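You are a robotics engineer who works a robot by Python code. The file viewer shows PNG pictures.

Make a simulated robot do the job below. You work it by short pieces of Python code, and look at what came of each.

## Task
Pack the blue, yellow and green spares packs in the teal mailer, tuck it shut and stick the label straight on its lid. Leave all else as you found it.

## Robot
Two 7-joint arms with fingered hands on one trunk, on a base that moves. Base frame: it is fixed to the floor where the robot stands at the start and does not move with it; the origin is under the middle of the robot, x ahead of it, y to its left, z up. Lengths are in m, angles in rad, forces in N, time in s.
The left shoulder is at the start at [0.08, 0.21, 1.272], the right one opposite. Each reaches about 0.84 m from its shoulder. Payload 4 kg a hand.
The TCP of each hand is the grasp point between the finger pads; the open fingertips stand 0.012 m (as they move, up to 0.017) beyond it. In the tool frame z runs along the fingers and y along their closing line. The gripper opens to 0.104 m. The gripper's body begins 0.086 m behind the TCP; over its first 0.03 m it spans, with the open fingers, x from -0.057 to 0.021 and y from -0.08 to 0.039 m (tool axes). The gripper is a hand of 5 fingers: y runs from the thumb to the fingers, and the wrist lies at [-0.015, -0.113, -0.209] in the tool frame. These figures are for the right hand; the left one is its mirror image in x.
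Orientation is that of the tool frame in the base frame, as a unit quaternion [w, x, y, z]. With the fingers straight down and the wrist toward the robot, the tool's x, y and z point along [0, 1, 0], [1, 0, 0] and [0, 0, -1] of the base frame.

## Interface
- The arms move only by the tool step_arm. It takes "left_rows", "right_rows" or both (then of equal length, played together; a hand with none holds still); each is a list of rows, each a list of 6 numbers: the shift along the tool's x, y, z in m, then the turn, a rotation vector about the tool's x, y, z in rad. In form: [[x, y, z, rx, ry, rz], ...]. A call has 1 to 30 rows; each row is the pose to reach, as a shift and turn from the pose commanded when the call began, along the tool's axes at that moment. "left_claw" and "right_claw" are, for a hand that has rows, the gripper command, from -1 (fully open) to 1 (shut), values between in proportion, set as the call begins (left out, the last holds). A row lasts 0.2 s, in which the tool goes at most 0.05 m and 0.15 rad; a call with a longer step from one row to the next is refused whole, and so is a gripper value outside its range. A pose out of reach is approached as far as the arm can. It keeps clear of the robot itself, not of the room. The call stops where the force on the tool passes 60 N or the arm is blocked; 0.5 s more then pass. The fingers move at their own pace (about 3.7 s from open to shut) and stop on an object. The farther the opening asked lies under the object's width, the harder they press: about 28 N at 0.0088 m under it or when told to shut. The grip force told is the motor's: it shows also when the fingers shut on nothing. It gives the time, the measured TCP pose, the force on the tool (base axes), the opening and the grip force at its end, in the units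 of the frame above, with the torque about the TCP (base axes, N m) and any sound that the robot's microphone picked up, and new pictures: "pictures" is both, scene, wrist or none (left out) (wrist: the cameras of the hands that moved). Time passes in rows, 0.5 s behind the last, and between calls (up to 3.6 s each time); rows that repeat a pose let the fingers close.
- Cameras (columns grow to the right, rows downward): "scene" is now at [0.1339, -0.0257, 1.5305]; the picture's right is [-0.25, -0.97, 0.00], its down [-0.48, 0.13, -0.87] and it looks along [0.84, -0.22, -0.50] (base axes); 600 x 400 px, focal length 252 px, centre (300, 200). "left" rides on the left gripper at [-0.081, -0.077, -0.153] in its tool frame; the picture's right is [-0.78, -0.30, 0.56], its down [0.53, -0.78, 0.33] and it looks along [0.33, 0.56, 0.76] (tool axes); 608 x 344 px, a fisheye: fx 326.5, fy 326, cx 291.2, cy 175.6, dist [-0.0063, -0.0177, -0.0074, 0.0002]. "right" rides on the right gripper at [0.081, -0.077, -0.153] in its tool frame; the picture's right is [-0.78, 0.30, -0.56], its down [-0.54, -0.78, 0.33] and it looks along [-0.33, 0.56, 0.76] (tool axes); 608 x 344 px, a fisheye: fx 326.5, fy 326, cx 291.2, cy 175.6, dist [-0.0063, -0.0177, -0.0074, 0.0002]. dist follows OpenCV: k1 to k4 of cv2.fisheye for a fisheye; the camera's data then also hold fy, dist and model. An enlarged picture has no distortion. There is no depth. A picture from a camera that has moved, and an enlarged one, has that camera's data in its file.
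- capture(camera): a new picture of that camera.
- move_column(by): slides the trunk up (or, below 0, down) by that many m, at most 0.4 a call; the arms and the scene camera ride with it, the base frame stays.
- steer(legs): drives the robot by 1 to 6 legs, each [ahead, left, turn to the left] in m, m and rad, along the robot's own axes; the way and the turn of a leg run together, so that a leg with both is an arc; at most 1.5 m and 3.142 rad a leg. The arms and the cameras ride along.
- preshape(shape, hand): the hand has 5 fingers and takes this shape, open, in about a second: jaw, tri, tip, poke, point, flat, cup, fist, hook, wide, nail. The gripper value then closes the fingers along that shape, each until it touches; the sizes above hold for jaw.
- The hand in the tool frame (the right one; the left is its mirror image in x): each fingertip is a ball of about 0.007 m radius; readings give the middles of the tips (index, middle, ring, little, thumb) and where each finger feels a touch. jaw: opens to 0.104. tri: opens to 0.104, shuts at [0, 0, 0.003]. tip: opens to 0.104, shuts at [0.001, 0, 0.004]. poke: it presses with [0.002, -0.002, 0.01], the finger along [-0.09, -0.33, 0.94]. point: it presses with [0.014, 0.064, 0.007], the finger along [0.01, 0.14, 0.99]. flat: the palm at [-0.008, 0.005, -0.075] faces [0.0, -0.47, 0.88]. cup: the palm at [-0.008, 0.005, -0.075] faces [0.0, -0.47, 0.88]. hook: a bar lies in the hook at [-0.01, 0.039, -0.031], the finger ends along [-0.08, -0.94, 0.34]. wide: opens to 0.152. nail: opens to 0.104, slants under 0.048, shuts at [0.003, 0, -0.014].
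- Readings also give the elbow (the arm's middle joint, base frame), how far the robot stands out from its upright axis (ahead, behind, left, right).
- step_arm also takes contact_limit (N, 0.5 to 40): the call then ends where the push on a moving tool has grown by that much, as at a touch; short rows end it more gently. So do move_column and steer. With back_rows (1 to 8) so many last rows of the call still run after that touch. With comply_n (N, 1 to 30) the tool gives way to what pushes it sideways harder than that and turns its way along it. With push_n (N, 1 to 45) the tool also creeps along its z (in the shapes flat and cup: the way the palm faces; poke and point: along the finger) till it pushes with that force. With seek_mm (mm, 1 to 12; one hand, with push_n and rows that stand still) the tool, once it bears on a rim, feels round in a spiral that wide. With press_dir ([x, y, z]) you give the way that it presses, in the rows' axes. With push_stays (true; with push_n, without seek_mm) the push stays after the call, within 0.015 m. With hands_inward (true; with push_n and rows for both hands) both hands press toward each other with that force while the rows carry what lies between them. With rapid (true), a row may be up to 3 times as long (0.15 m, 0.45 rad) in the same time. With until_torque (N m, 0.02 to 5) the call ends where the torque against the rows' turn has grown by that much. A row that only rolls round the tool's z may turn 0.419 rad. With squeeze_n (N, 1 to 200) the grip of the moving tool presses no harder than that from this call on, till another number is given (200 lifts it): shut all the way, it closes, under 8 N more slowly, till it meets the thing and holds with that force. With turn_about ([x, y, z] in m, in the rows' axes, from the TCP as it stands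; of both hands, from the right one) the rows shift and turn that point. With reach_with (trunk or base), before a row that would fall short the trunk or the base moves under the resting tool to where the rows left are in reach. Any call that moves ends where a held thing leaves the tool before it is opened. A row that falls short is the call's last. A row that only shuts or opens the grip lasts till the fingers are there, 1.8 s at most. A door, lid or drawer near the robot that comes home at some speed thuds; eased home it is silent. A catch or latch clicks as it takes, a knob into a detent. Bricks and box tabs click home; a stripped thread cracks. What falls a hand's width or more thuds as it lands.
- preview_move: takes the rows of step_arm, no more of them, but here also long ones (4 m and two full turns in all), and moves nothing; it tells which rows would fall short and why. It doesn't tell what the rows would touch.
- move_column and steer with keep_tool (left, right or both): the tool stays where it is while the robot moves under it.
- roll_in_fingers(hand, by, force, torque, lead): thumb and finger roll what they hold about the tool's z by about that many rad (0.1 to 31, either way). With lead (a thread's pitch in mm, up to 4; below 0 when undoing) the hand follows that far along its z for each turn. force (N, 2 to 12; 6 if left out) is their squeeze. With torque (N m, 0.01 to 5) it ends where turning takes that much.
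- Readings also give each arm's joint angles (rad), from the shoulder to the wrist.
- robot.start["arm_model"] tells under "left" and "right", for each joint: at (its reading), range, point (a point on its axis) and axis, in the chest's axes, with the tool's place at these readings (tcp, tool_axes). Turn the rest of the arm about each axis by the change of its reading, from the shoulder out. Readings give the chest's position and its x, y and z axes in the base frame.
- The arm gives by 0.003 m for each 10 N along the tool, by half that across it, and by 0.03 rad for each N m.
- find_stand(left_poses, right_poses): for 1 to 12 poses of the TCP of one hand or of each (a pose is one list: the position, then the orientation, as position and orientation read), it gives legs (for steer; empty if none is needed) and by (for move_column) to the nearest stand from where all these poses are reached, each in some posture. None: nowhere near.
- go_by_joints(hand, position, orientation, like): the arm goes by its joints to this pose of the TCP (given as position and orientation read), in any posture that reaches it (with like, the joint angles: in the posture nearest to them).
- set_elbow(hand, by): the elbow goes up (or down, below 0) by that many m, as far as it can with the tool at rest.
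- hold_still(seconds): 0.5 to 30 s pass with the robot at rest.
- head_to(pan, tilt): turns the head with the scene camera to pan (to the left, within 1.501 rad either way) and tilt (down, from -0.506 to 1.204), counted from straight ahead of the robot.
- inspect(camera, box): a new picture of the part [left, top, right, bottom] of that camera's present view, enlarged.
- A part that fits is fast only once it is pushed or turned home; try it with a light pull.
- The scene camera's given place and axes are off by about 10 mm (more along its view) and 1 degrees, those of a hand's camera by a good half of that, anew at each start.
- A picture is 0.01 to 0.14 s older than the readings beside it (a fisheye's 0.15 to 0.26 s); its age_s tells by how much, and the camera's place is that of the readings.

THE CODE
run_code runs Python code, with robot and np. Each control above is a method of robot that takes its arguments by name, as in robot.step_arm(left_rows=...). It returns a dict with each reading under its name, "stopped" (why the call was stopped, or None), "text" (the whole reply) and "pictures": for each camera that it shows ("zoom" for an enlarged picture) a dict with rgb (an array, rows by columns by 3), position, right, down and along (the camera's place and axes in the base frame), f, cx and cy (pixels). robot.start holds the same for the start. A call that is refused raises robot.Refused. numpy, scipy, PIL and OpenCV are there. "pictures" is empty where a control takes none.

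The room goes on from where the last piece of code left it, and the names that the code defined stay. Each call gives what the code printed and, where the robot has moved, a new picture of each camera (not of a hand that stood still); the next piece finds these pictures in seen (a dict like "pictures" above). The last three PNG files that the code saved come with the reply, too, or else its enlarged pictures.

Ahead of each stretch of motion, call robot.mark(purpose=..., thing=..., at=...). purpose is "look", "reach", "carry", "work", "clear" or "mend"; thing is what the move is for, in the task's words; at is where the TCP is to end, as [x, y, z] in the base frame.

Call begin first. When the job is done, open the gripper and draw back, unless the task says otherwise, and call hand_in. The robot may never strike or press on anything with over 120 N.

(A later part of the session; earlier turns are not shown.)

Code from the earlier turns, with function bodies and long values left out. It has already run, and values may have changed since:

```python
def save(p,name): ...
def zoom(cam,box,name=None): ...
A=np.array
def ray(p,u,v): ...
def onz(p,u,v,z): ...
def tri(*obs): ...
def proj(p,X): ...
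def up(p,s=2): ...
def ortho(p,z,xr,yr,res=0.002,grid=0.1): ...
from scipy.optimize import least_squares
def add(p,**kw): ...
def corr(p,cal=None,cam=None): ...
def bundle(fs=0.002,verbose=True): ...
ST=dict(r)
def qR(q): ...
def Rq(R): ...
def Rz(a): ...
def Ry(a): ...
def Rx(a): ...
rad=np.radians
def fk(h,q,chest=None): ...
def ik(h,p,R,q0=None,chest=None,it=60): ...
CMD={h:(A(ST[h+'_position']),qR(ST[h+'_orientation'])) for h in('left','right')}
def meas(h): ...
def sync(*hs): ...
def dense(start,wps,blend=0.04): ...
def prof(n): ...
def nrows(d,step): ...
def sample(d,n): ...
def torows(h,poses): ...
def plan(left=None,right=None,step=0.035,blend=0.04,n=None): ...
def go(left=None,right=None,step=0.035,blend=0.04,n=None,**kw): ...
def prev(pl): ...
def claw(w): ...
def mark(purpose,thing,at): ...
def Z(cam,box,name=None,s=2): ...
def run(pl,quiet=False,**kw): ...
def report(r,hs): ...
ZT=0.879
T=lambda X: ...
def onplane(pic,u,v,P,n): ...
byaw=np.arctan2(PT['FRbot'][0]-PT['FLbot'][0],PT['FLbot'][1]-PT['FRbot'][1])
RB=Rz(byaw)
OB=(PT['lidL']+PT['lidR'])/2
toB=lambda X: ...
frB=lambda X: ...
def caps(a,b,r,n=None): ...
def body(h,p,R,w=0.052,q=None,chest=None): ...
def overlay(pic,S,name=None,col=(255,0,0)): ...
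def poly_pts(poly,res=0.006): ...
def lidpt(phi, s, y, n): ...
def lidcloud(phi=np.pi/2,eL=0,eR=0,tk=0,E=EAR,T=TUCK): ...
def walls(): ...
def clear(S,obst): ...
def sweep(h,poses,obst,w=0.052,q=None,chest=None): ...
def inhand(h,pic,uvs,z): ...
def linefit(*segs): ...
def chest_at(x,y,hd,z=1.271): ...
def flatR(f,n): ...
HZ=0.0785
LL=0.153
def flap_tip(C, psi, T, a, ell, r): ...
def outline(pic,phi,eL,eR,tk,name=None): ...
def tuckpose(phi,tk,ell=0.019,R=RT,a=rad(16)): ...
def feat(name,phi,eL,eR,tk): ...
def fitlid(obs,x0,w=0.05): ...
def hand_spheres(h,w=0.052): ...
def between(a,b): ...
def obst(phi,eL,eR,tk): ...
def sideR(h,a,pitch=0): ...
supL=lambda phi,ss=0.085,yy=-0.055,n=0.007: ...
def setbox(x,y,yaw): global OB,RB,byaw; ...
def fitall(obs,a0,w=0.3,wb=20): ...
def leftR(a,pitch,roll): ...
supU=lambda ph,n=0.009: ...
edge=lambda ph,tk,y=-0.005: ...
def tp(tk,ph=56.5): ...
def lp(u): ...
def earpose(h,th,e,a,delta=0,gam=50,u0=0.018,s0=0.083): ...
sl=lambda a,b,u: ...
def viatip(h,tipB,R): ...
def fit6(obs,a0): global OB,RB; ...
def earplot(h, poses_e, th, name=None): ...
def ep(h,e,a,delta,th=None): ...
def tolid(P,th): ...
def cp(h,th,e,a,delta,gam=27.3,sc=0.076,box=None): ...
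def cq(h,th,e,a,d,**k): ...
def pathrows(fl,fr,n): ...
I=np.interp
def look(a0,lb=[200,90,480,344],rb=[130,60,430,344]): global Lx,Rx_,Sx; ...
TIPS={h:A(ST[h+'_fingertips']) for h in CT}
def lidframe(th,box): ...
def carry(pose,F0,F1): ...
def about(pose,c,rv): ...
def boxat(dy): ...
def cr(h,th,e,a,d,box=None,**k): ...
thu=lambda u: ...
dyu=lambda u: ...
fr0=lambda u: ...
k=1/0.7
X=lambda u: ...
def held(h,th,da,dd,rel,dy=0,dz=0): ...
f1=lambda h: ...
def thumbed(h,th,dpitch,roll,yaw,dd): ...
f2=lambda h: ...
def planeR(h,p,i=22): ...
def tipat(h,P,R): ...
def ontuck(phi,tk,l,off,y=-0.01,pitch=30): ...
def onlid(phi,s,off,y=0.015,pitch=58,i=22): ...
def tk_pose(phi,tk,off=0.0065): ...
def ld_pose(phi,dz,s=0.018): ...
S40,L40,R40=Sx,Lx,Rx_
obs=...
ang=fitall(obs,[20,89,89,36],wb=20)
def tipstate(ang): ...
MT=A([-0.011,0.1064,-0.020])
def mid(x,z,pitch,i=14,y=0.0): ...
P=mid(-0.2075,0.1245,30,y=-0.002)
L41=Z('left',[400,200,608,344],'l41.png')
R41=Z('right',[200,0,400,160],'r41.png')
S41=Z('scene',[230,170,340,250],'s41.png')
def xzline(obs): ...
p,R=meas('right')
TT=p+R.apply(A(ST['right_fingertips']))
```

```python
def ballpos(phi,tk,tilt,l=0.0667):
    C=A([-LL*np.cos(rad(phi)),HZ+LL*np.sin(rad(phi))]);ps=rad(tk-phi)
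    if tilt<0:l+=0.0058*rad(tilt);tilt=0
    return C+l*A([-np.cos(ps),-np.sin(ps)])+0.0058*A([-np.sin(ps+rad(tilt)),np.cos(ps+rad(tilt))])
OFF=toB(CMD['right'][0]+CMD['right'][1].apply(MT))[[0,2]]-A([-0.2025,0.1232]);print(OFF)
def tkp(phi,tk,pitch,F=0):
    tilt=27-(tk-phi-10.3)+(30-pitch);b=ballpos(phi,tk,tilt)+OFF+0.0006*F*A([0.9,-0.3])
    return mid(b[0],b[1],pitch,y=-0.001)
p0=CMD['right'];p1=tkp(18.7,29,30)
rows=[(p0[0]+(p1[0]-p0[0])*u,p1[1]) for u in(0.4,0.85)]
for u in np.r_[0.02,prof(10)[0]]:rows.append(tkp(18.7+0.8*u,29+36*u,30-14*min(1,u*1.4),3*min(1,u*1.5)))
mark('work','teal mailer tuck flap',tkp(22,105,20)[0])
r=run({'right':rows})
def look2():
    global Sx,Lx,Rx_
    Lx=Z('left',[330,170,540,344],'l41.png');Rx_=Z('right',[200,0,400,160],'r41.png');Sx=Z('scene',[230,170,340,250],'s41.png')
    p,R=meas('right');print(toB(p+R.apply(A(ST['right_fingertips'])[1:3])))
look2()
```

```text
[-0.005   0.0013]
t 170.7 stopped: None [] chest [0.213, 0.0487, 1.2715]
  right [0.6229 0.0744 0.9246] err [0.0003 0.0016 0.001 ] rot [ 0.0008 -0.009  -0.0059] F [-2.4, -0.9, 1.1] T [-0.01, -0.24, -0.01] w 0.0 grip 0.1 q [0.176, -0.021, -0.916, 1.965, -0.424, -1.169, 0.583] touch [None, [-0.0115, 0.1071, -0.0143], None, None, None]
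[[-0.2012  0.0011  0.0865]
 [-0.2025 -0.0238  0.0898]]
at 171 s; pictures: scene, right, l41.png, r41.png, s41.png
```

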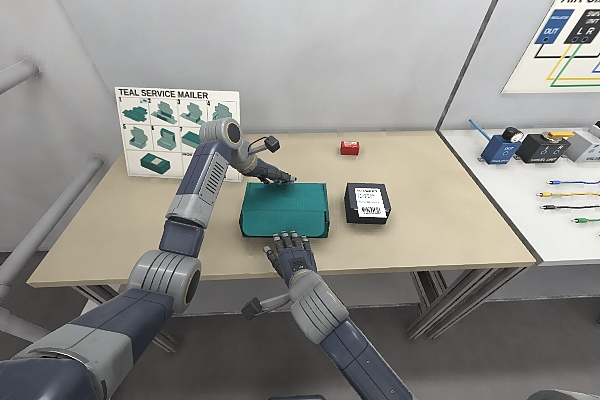

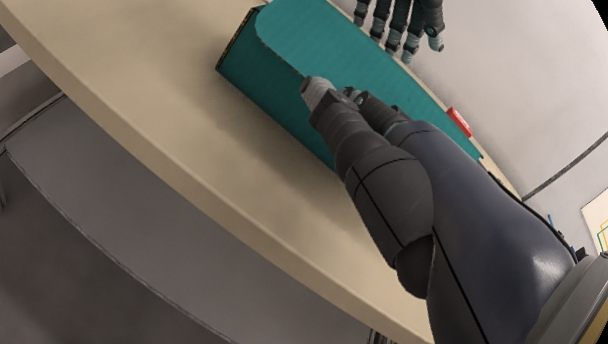

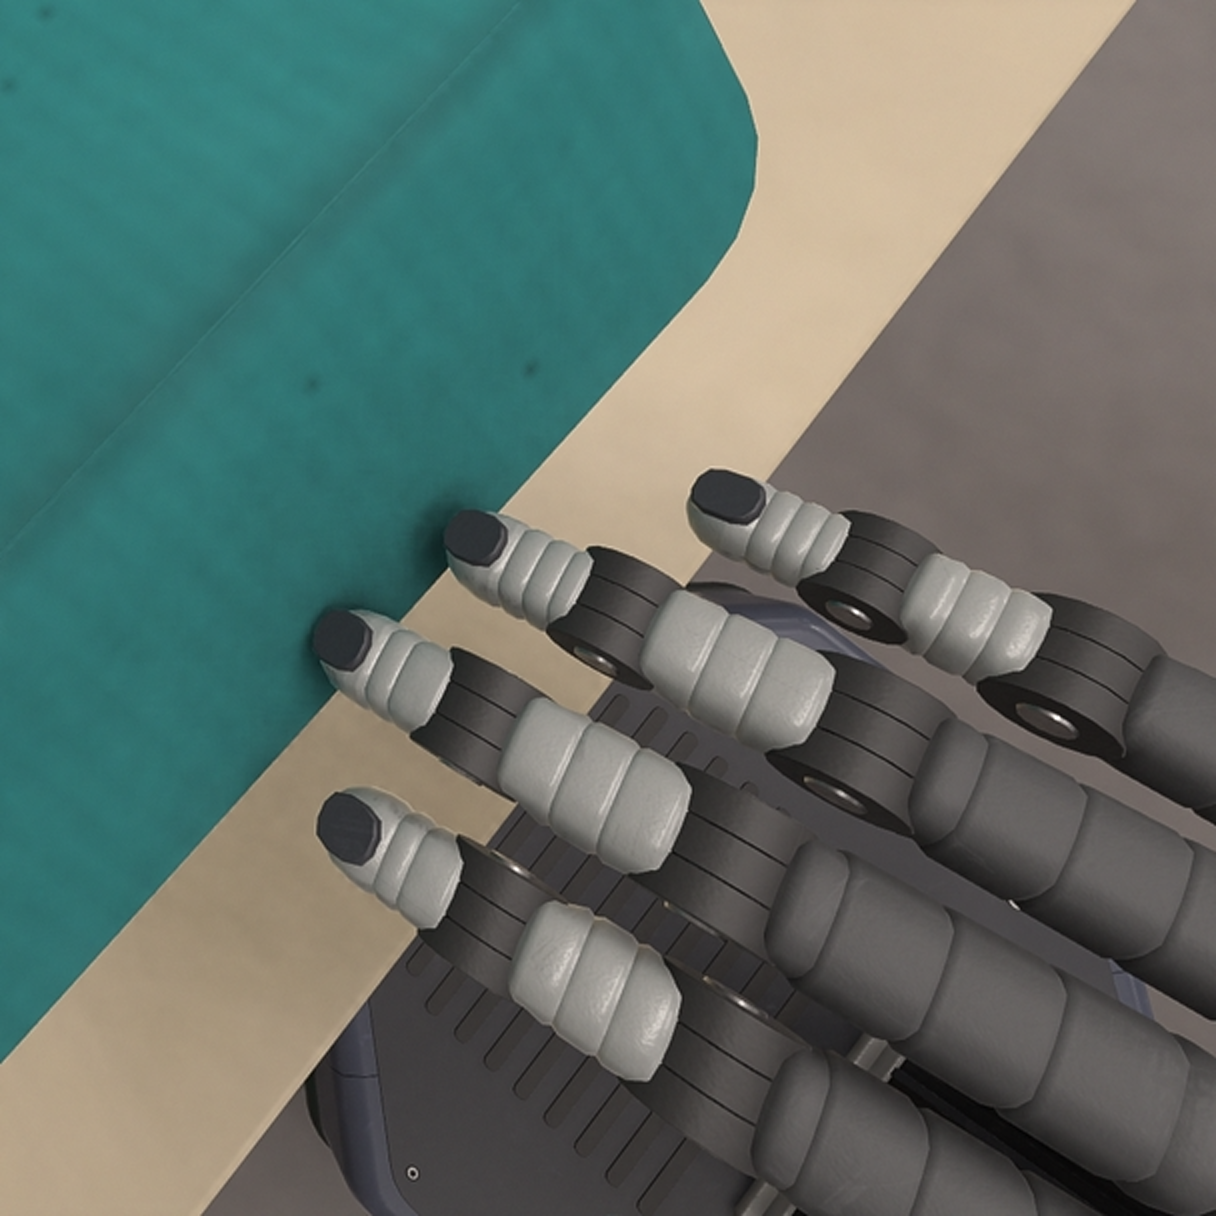

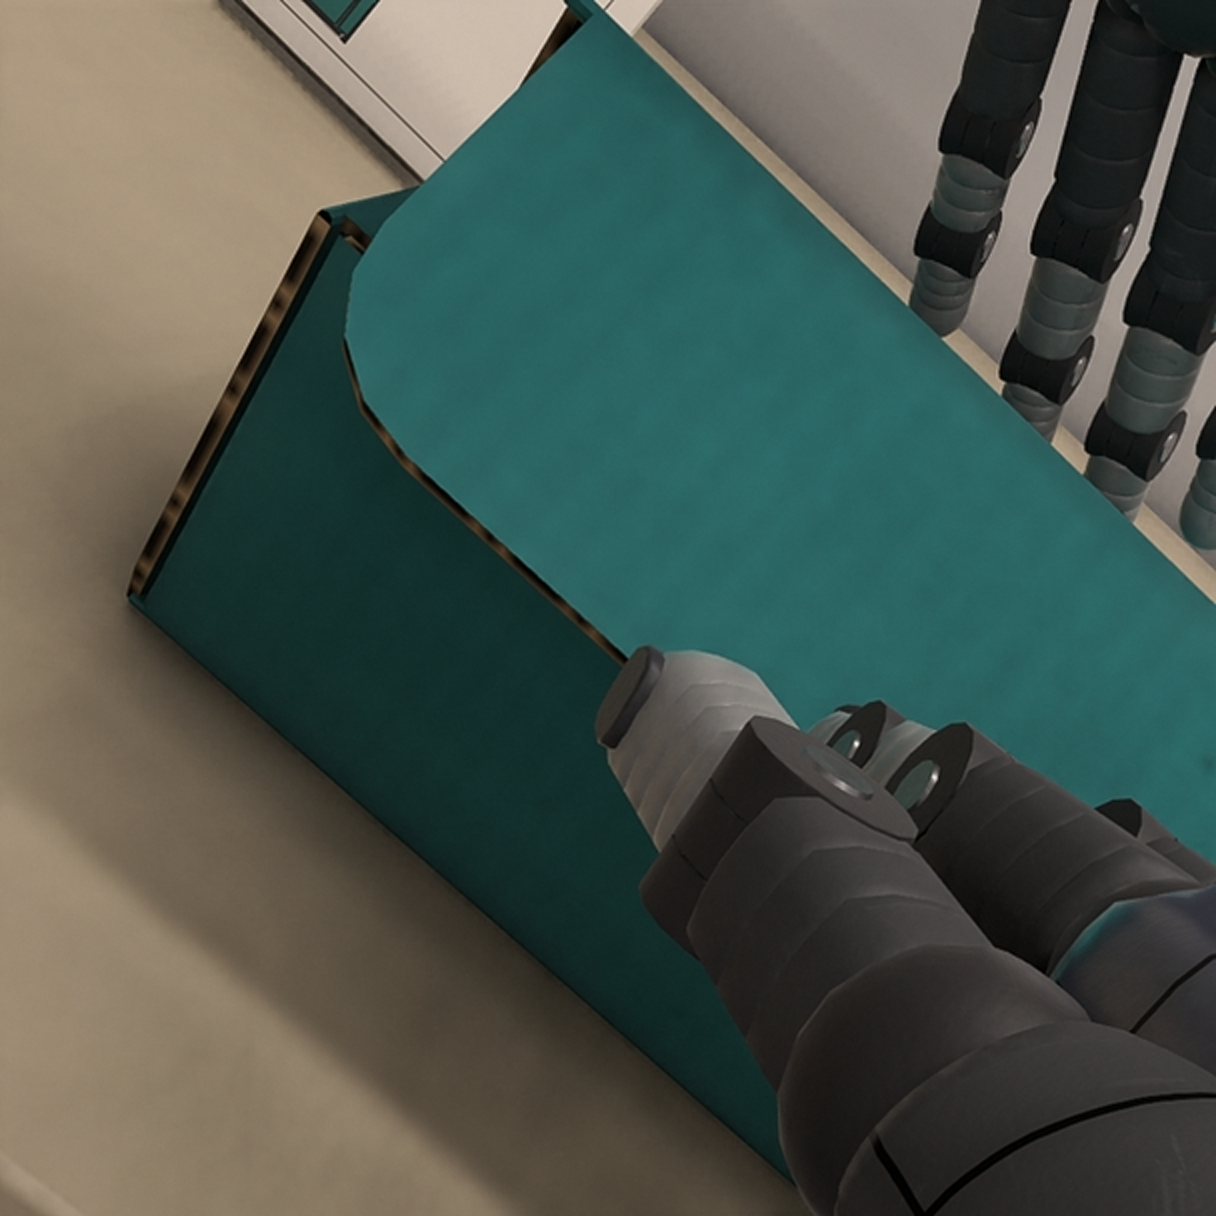

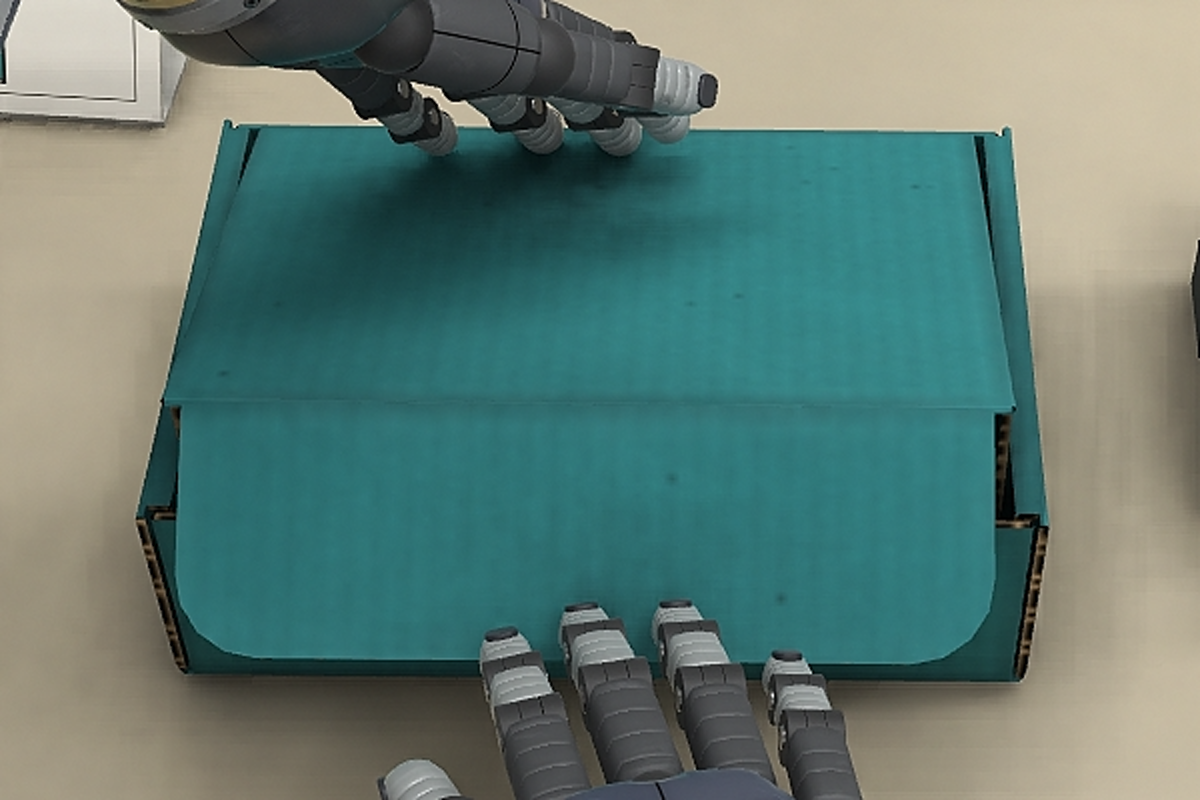

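```python
e=xzline([(Lx,200,843),(Rx_,520,561),(Sx,400,659)])
c=xzline([(Lx,200,337),(Rx_,800,199),(Sx,600,404)])
b=xzline([(Lx,356,651),(Sx,585,632)])
def state(e,c,b):
    d=(e-c)/np.linalg.norm(e-c);ph=np.degrees(np.arcsin((c[1]-HZ-0.001)/LL));ps=np.degrees(np.arctan2(-d[1],-d[0]))
    print('phi',ph,'psi',ps,'tk',ph+ps,'len',np.linalg.norm(e-c),'l',(b-c)@d,'off',np.cross(b-c,d))
state(e,c,b)
print(toB(onz(corr(Sx),1020,524,ZT+0.0765)),toB(onz(corr(Sx),160,517,ZT+0.0765)),toB(onz(corr(S41),1022,529,ZT+0.0765)))
print(ST['left_ft_force'],ST['left_wrist_torque'],ST['left_touch'])
```

```text
[-0.201   0.0766] res [ 0.0008  0.0014 -0.0017]
[-0.1473  0.1177] res [ 0.0014  0.0017 -0.0023]
[-0.1973  0.0809] res [-0.  0.]
phi 14.460139440144575 psi 37.40877997749229 tk 51.86891941763686 len 0.06759060015890771 l 0.062063733222054926 off 0.0011420572497790986
[-0.1574 -0.1155  0.0765] [-0.1563  0.1198  0.0765] [-0.1588 -0.1159  0.0765]
[2.5, -1.1, 2.9] [-0.07, -0.34, 0.01] [None, [0.0117, 0.1058, -0.0135], [0.0342, 0.0983, -0.0186], None, None]
at 171 s; pictures: none, as the robot has not moved
```

```python
setbox(OB[0]+0.0014,OB[1],byaw);WALLS=walls()
def ballr(phi,tk,l):
    C=A([-LL*np.cos(rad(phi)),HZ+LL*np.sin(rad(phi))]);ps=rad(tk-phi)
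    return C+l*A([-np.cos(ps),-np.sin(ps)])+0.0085*A([-np.sin(ps),np.cos(ps)])
OFF=toB(CMD['right'][0]+CMD['right'][1].apply(MT))[[0,2]]-ballr(14.8,53,0.0618);print(OFF)
U=[0,.4,.62,.82,1];ph=lambda u:I(u,U,[14.8,15,18.5,23.5,28]);tk=lambda u:I(u,U,[53,73,84,91.5,96])
def fr(u):
    b=ballr(ph(u),tk(u),0.0618-0.006*rad(tk(u)-ph(u)-38.2))+OFF;return mid(b[0],b[1],16+4*u,y=-0.001)
CL=CMD['left'];fl=lambda u:(CL[0]+A([0.0008,0,0.0032])*(ph(u)-14.8)/13.2,CL[1])
print([toB(fr(u)[0]+fr(u)[1].apply(MT)).round(4) for u in U])
r=run(pathrows(fl,fr,10),contact_limit=5)
look2()
```

```text
[0.0015 0.0003]
[array([-0.2003, -0.001 ,  0.0864]), array([-0.1852, -0.001 ,  0.0723]), array([-0.1758, -0.001 ,  0.0773]), array([-0.1687, -0.001 ,  0.0886]), array([-0.1635, -0.001 ,  0.0994])]
t 173.8 stopped: None [] chest [0.2137, 0.0485, 1.269]
  left [0.8068 0.1053 0.9871] err [-0.0001 -0.0011 -0.0001] rot [ 0.0015 -0.0009  0.002 ] F [-0.5, -0.6, 1.6] T [0.01, -0.09, -0.01] w 0.0961 grip 0.0 q [-0.023, 1.016, -0.255, 0.887, 0.592, -1.611, 0.01] touch [None, None, [0.035, 0.0973, -0.0171], None, None]
  right [0.6568 0.0732 0.9451] err [0.0001 0.0009 0.0014] rot [-0.0025 -0.0077 -0.0027] F [0.7, 0.1, 0.3] T [0.0, -0.06, -0.01] w 0.0 grip 0.1 q [0.19, 0.248, -0.937, 1.911, -0.192, -1.347, 0.628] touch [None, [-0.0123, 0.107, -0.0125], None, None, None]
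[[-0.1643 -0.0003  0.1012]
 [-0.1673 -0.0236  0.103 ]]
at 174 s; pictures: scene, right, l41.png, r41.png, s41.png
```

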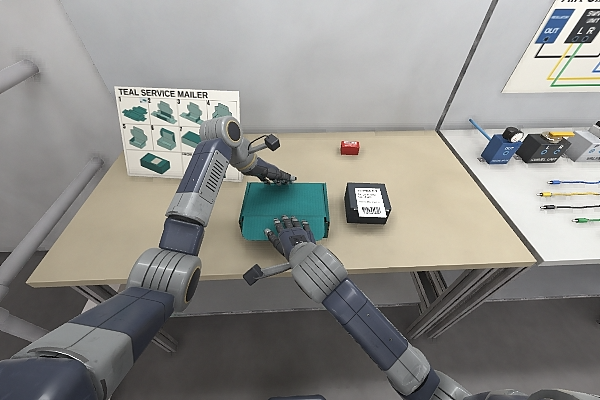

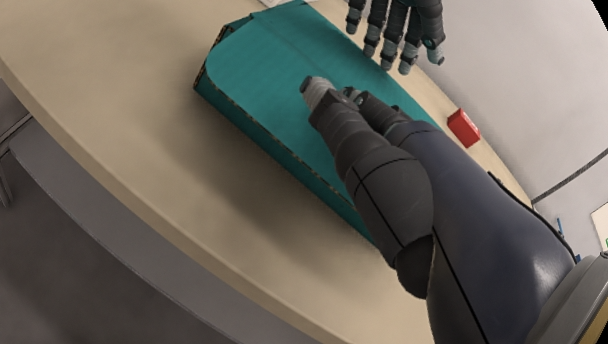

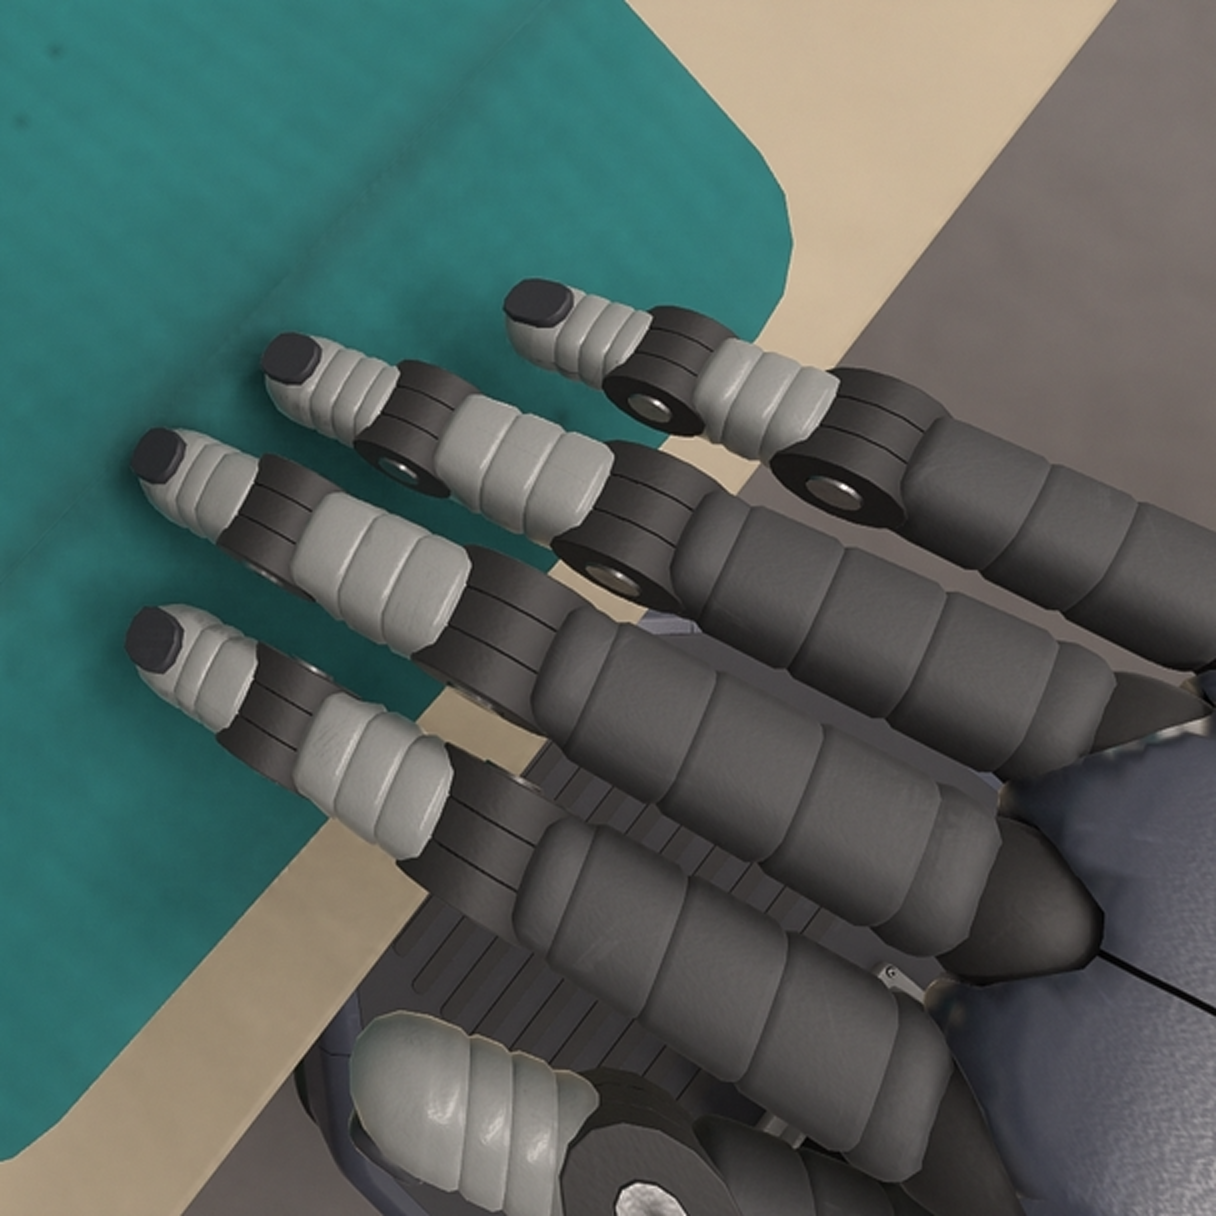

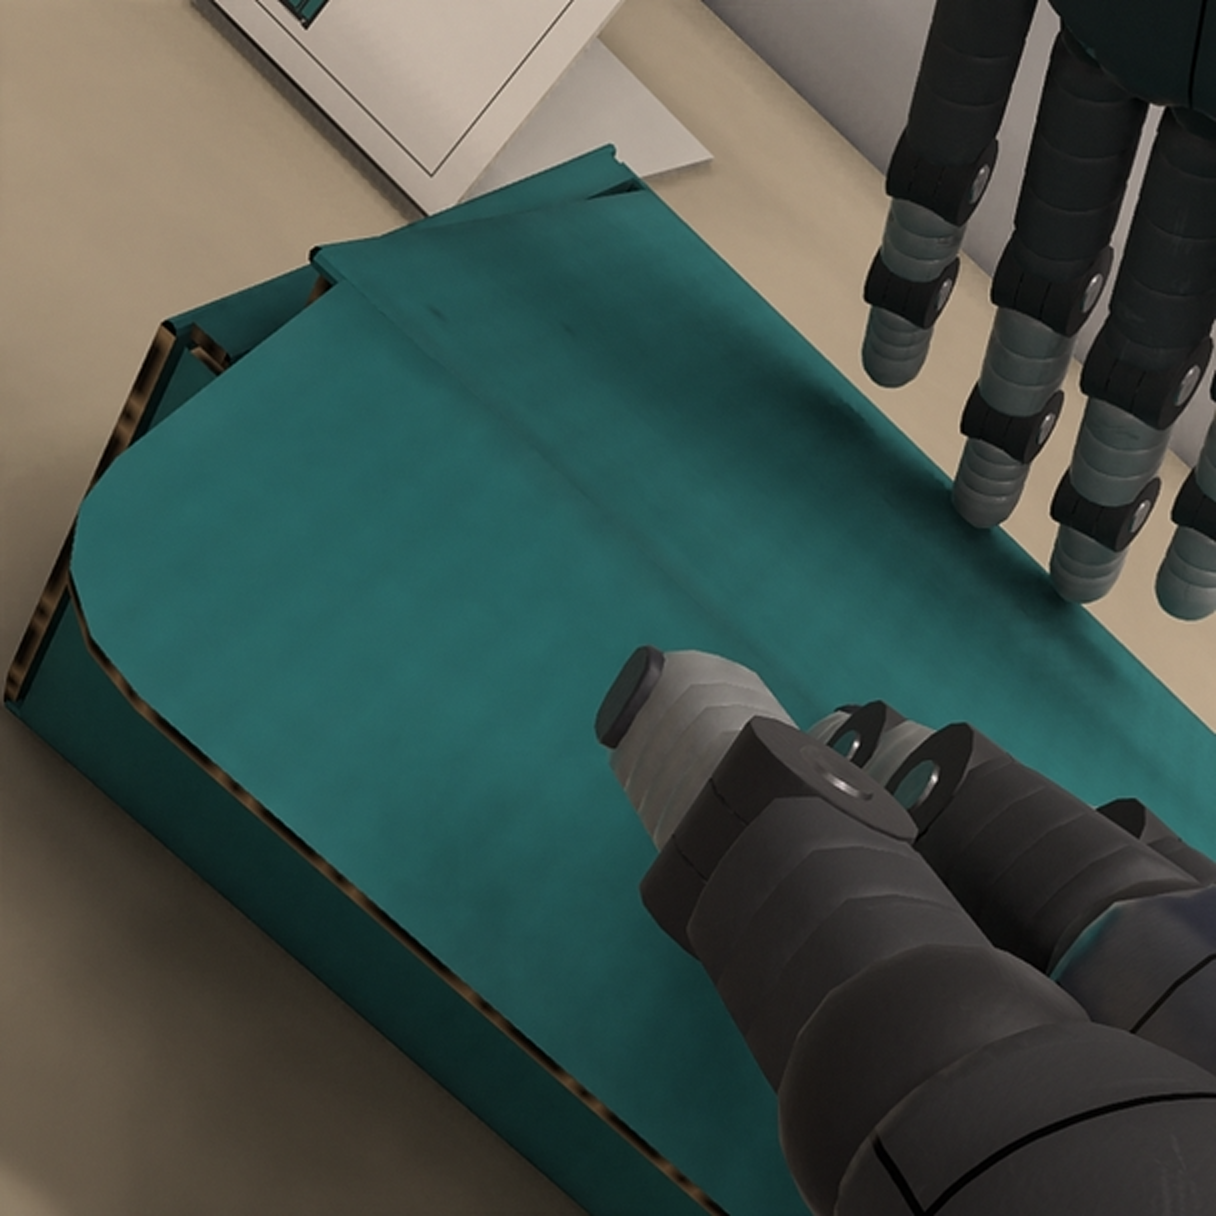

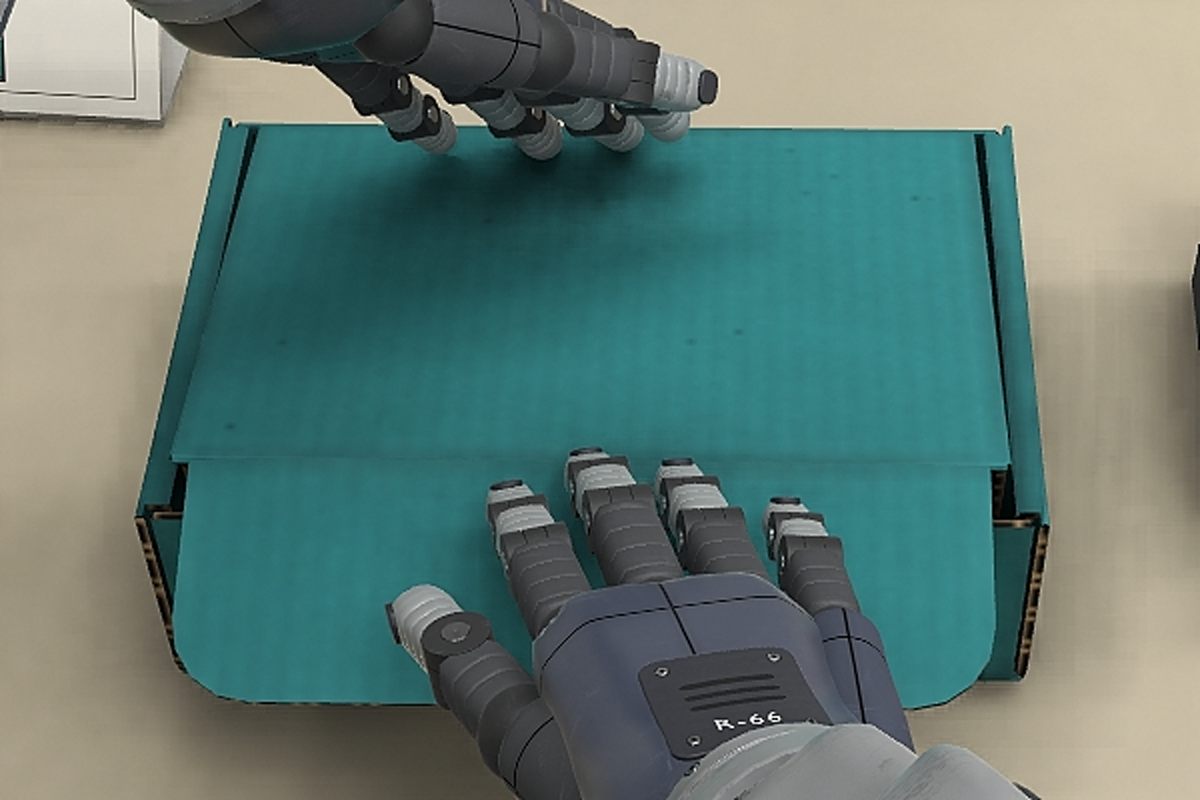

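```python
RT_=A([-0.0333,0.0982,-0.0239])
def notchR(pitch,dz,dx):
    # ring tip dz below and dx ahead of the middle tip
    def mk(v):return RB*Rz(v[0])*Ry(rad(pitch))*Rx(v[1])*flatR([1,0,0],[0,0,-1])
    s=least_squares(lambda v:RB.inv().apply(mk(v).apply(RT_-MT))[[0,2]]-[dx,-dz],[0.4,0.3],xtol=1e-12,ftol=1e-14,gtol=1e-14);return mk(s.x),np.degrees(s.x)
RN,v=notchR(15,0.0095,0.0);print(v,RB.inv().apply(RN.apply(TIPS['right']-MT)).round(4))
def midR(x,z,R,y=-0.001):return frB([x,y,z])-R.apply(MT),R
R0=CMD['right'][1]
wr=[midR(-0.2,0.135,sl(R0,RN,0.35)),midR(-0.229,0.135,RN)]
pl=plan(right=wr,step=0.02,blend=0.02);sweep('right',pl['right']+[midR(-0.155,0.1,RN)],dict(walls=WALLS),'flat')
mark('mend','teal mailer tuck flap',wr[-1][0])
r=run(pl);look2()
```

```text
[32.6488 32.2766] [[-0.0178  0.0128  0.0142]
 [-0.0001 -0.0001 -0.0007]
 [-0.0002 -0.0218 -0.0099]
 [-0.0148 -0.0525 -0.0146]
 [-0.0636  0.0113  0.0412]]
right ik err 0.0002 q [ 0.4704  0.1308 -0.7583  1.8658  0.5358 -1.1056  0.1816] {'walls': (0.0071, 11), 'table': (0.0793, 11), 'wall': (0.568, 11)}
t 176.5 stopped: None [] chest [0.2133, 0.0485, 1.269]
  right [0.5916 0.072  0.9876] err [0.0022 0.0018 0.0014] rot [-0.0003 -0.0058 -0.0006] F [0.1, 0.2, -0.5] T [0.01, 0.02, -0.03] w 0.0 grip 0.1 q [0.433, -0.115, -0.724, 2.168, 0.386, -1.237, 0.171] touch None
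[[-0.2276  0.0008  0.1367]
 [-0.2272 -0.0212  0.1283]]
at 176 s; pictures: scene, right, l41.png, r41.png, s41.png
```

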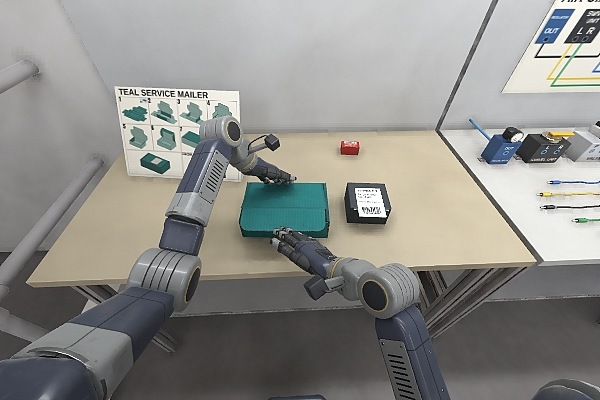

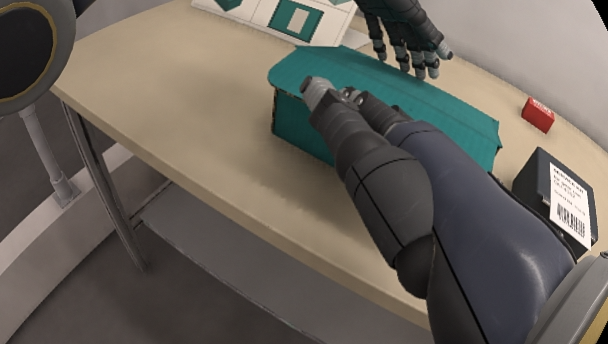

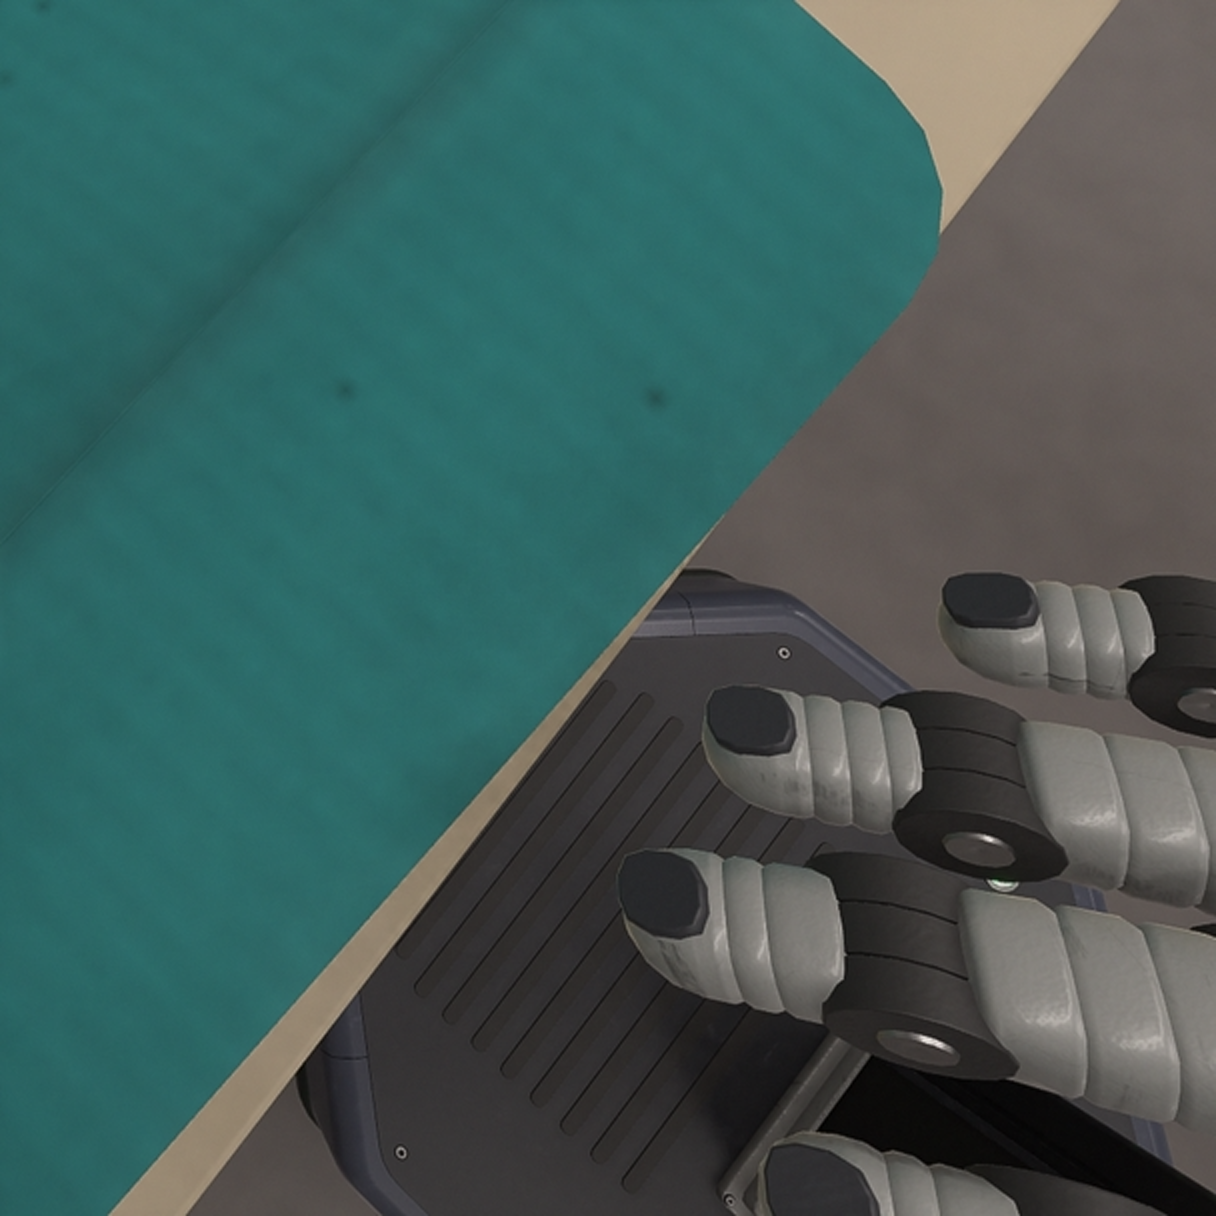

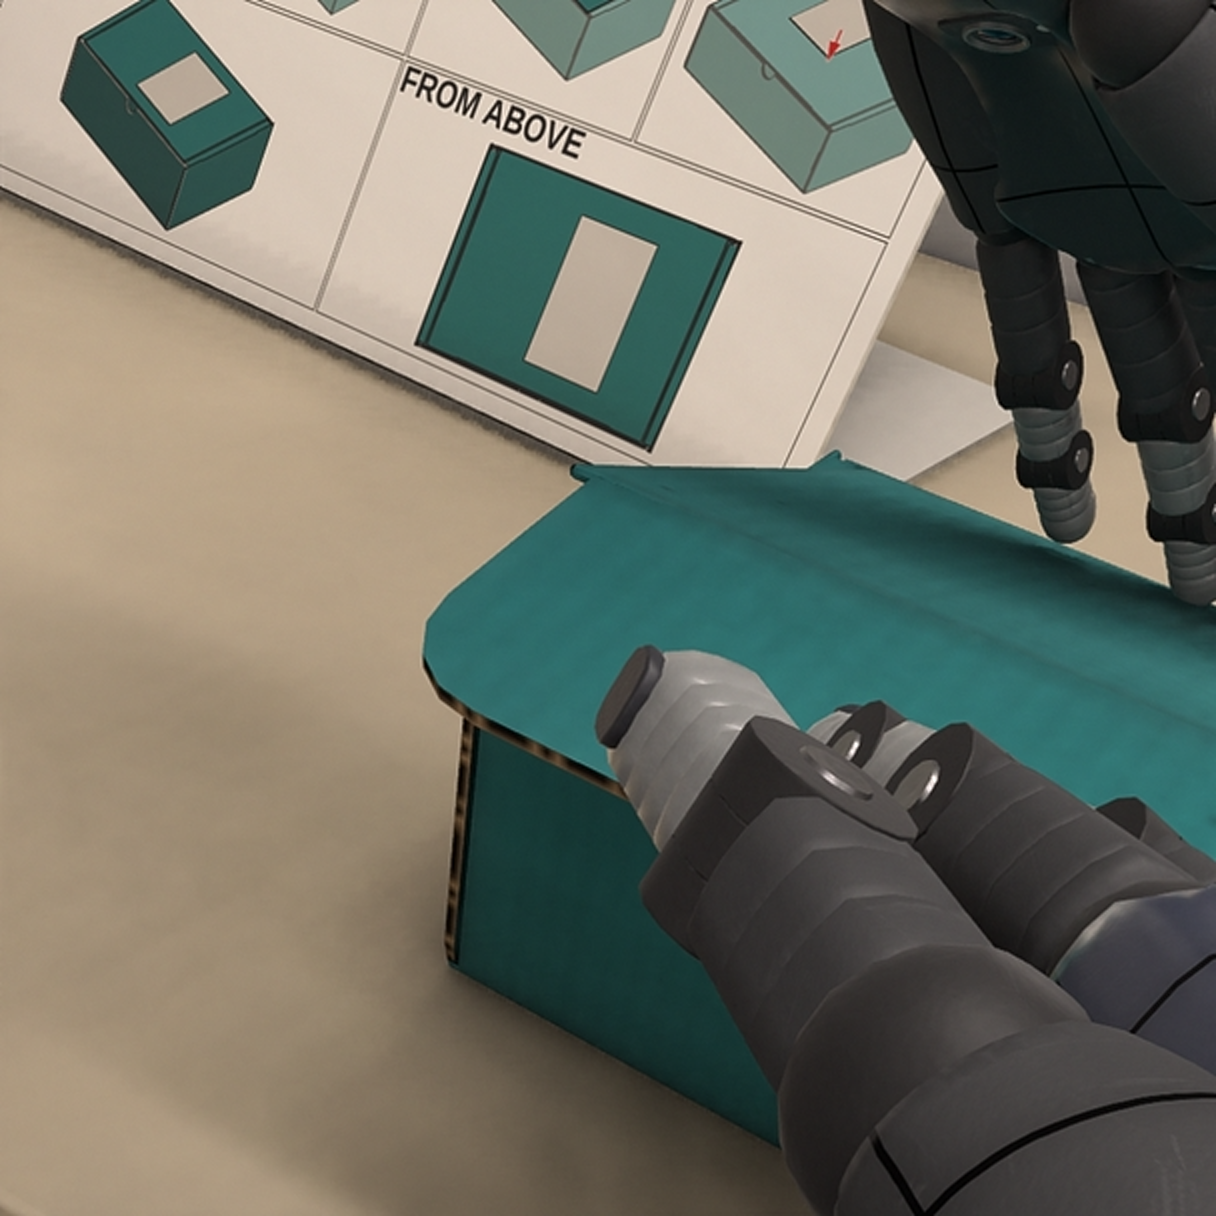

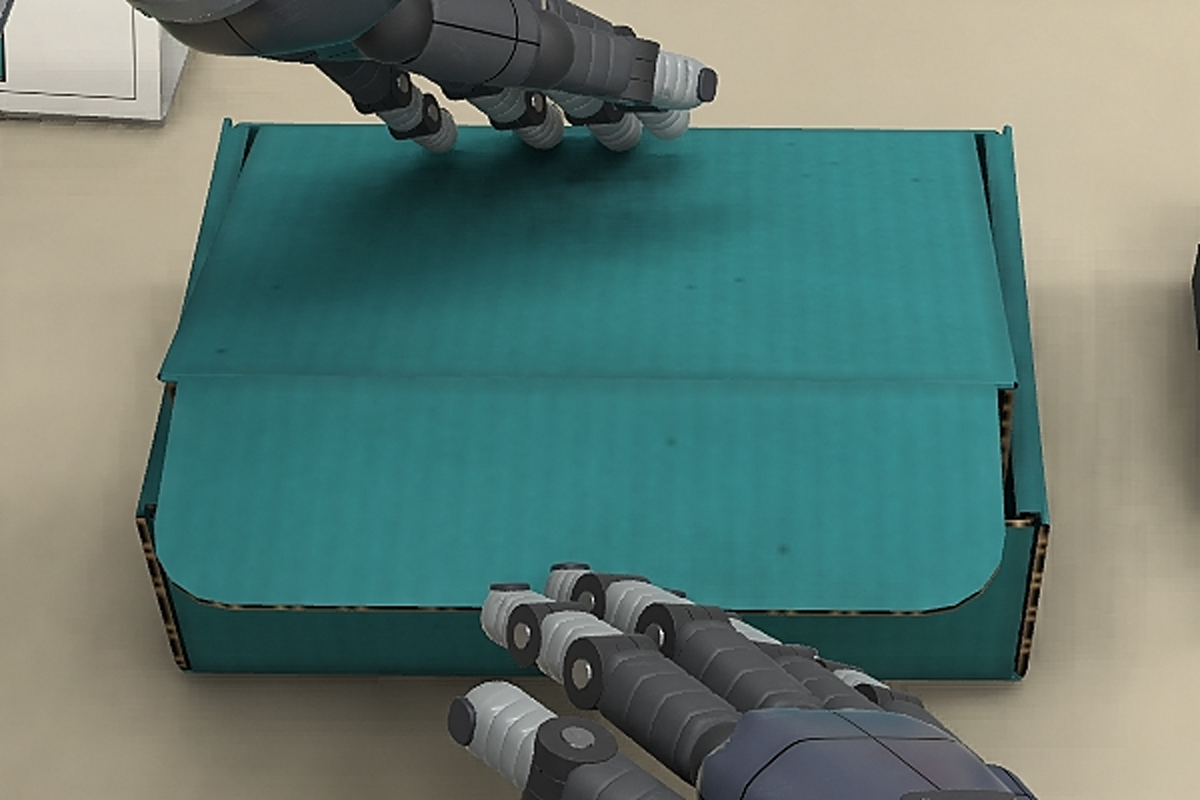

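```python
obs=[(Sx,'edge',400,608),(Sx,'edge',880,614),(Sx,'FLbot',187,670),(Sx,'FRbot',1019,676),(Sx,'FLtop',155,516),(Sx,'FRtop',1031,523),(Sx,'lidL',160,377),(Sx,'lidR',1016,385),(Rx_,'edge',540,753),(Rx_,'FLbot',451,961),(Rx_,'lidL',574,469),(Lx,'edge',400,884)]
ang=fitall(obs,[17,89,89,29],wb=5);WALLS=walls()
e=xzline([(Lx,450,827),(Rx_,540,753),(Sx,450,608)])
c=xzline([(Lx,100,434),(Rx_,574,469),(Sx,600,380)])
b=xzline([(Lx,678,918),(Sx,574,594)]);state(e,c,b)
p,R=meas('right');TT=p+R.apply(A(ST['right_fingertips']))
print(proj(corr(Lx),TT),proj(corr(Sx),TT))
print(ST['left_ft_force'],ST['left_wrist_torque'],ST['left_touch'])
```

```text
phi,eL,eR,tk [16.4349 89.     89.     27.9002] box [0.9213 0.0796 0.879 ] -1.243183251961676 res [-0.6 -1.4 -0.5  1.9 -0.5  3.  -2.1 -0.8  1.3 -0.  -0.   0.8 -0.8  0.8 -1.4  0.7  3.7  0.2  1.4 -2.8]
[-0.2112  0.1092] res [-0.0001 -0.0003  0.0003]
[-0.1444  0.1208] res [ 0.0002  0.0003 -0.0004]
[-0.2237  0.1328] res [0. 0.]
phi 15.648484808290458 psi 9.820163798017225 tk 25.46864860630768 len 0.06784914054488057 l 0.07605869407625845 off 0.0254110948317759
[[ 889.3431 1270.5364]
 [ 721.1903  944.1678]
 [ 796.7693  765.0496]
 [1018.9952  642.8064]
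 [1909.7041 2207.0259]] [[510.4424 614.402 ]
 [572.8926 591.8914]
 [666.5832 611.7659]
 [793.7681 670.2248]
 [497.5649 712.887 ]]
[-0.3, 0.7, 1.9] [-0.02, -0.22, 0.03] [None, [0.0112, 0.1058, -0.0132], [0.0344, 0.0974, -0.019], None, None]
at 176 s; pictures: none, as the robot has not moved
```

```python
def tipxz(phi,tk):
    ps=rad(tk-phi);return A([-LL*np.cos(rad(phi)),HZ+LL*np.sin(rad(phi))])+0.0665*A([-np.cos(ps),-np.sin(ps)])+0.0015*A([-np.sin(ps),np.cos(ps)])
print(tipxz(16.4,27.5))
def npose(phi,tk,F,R=None,dz=0.003):
    t=tipxz(phi,tk);return midR(t[0]-0.0065+0.0005*F,t[1]+dz,RN if R is None else R)
rows=plan(right=[midR(-0.228,0.1145,RN),npose(16.4,27.5,0)],step=0.009,blend=0.005)['right']
for u in prof(7)[0]:rows.append(npose(16.4+4.6*u,27.5+32.5*u,3.5*u))
mark('work','teal mailer tuck flap',npose(29,106,5)[0])
CL=CMD['left']
r=run({'right':rows});look2()
```

```text
[-0.2123  0.1104]
t 179.6 stopped: None [] chest [0.2138, 0.0485, 1.269]
  right [0.6179 0.0739 0.9467] err [ 0.0014  0.0022 -0.0001] rot [-0.0003 -0.0058 -0.0006] F [-0.9, 0.2, -0.1] T [0.03, -0.02, 0.03] w 0.0 grip 0.0 q [0.438, -0.089, -0.7, 2.005, 0.443, -1.114, 0.093] touch None
[[-0.2022  0.0019  0.0928]
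 [-0.1991 -0.0208  0.0874]]
at 180 s; pictures: scene, right, l41.png, r41.png, s41.png
```

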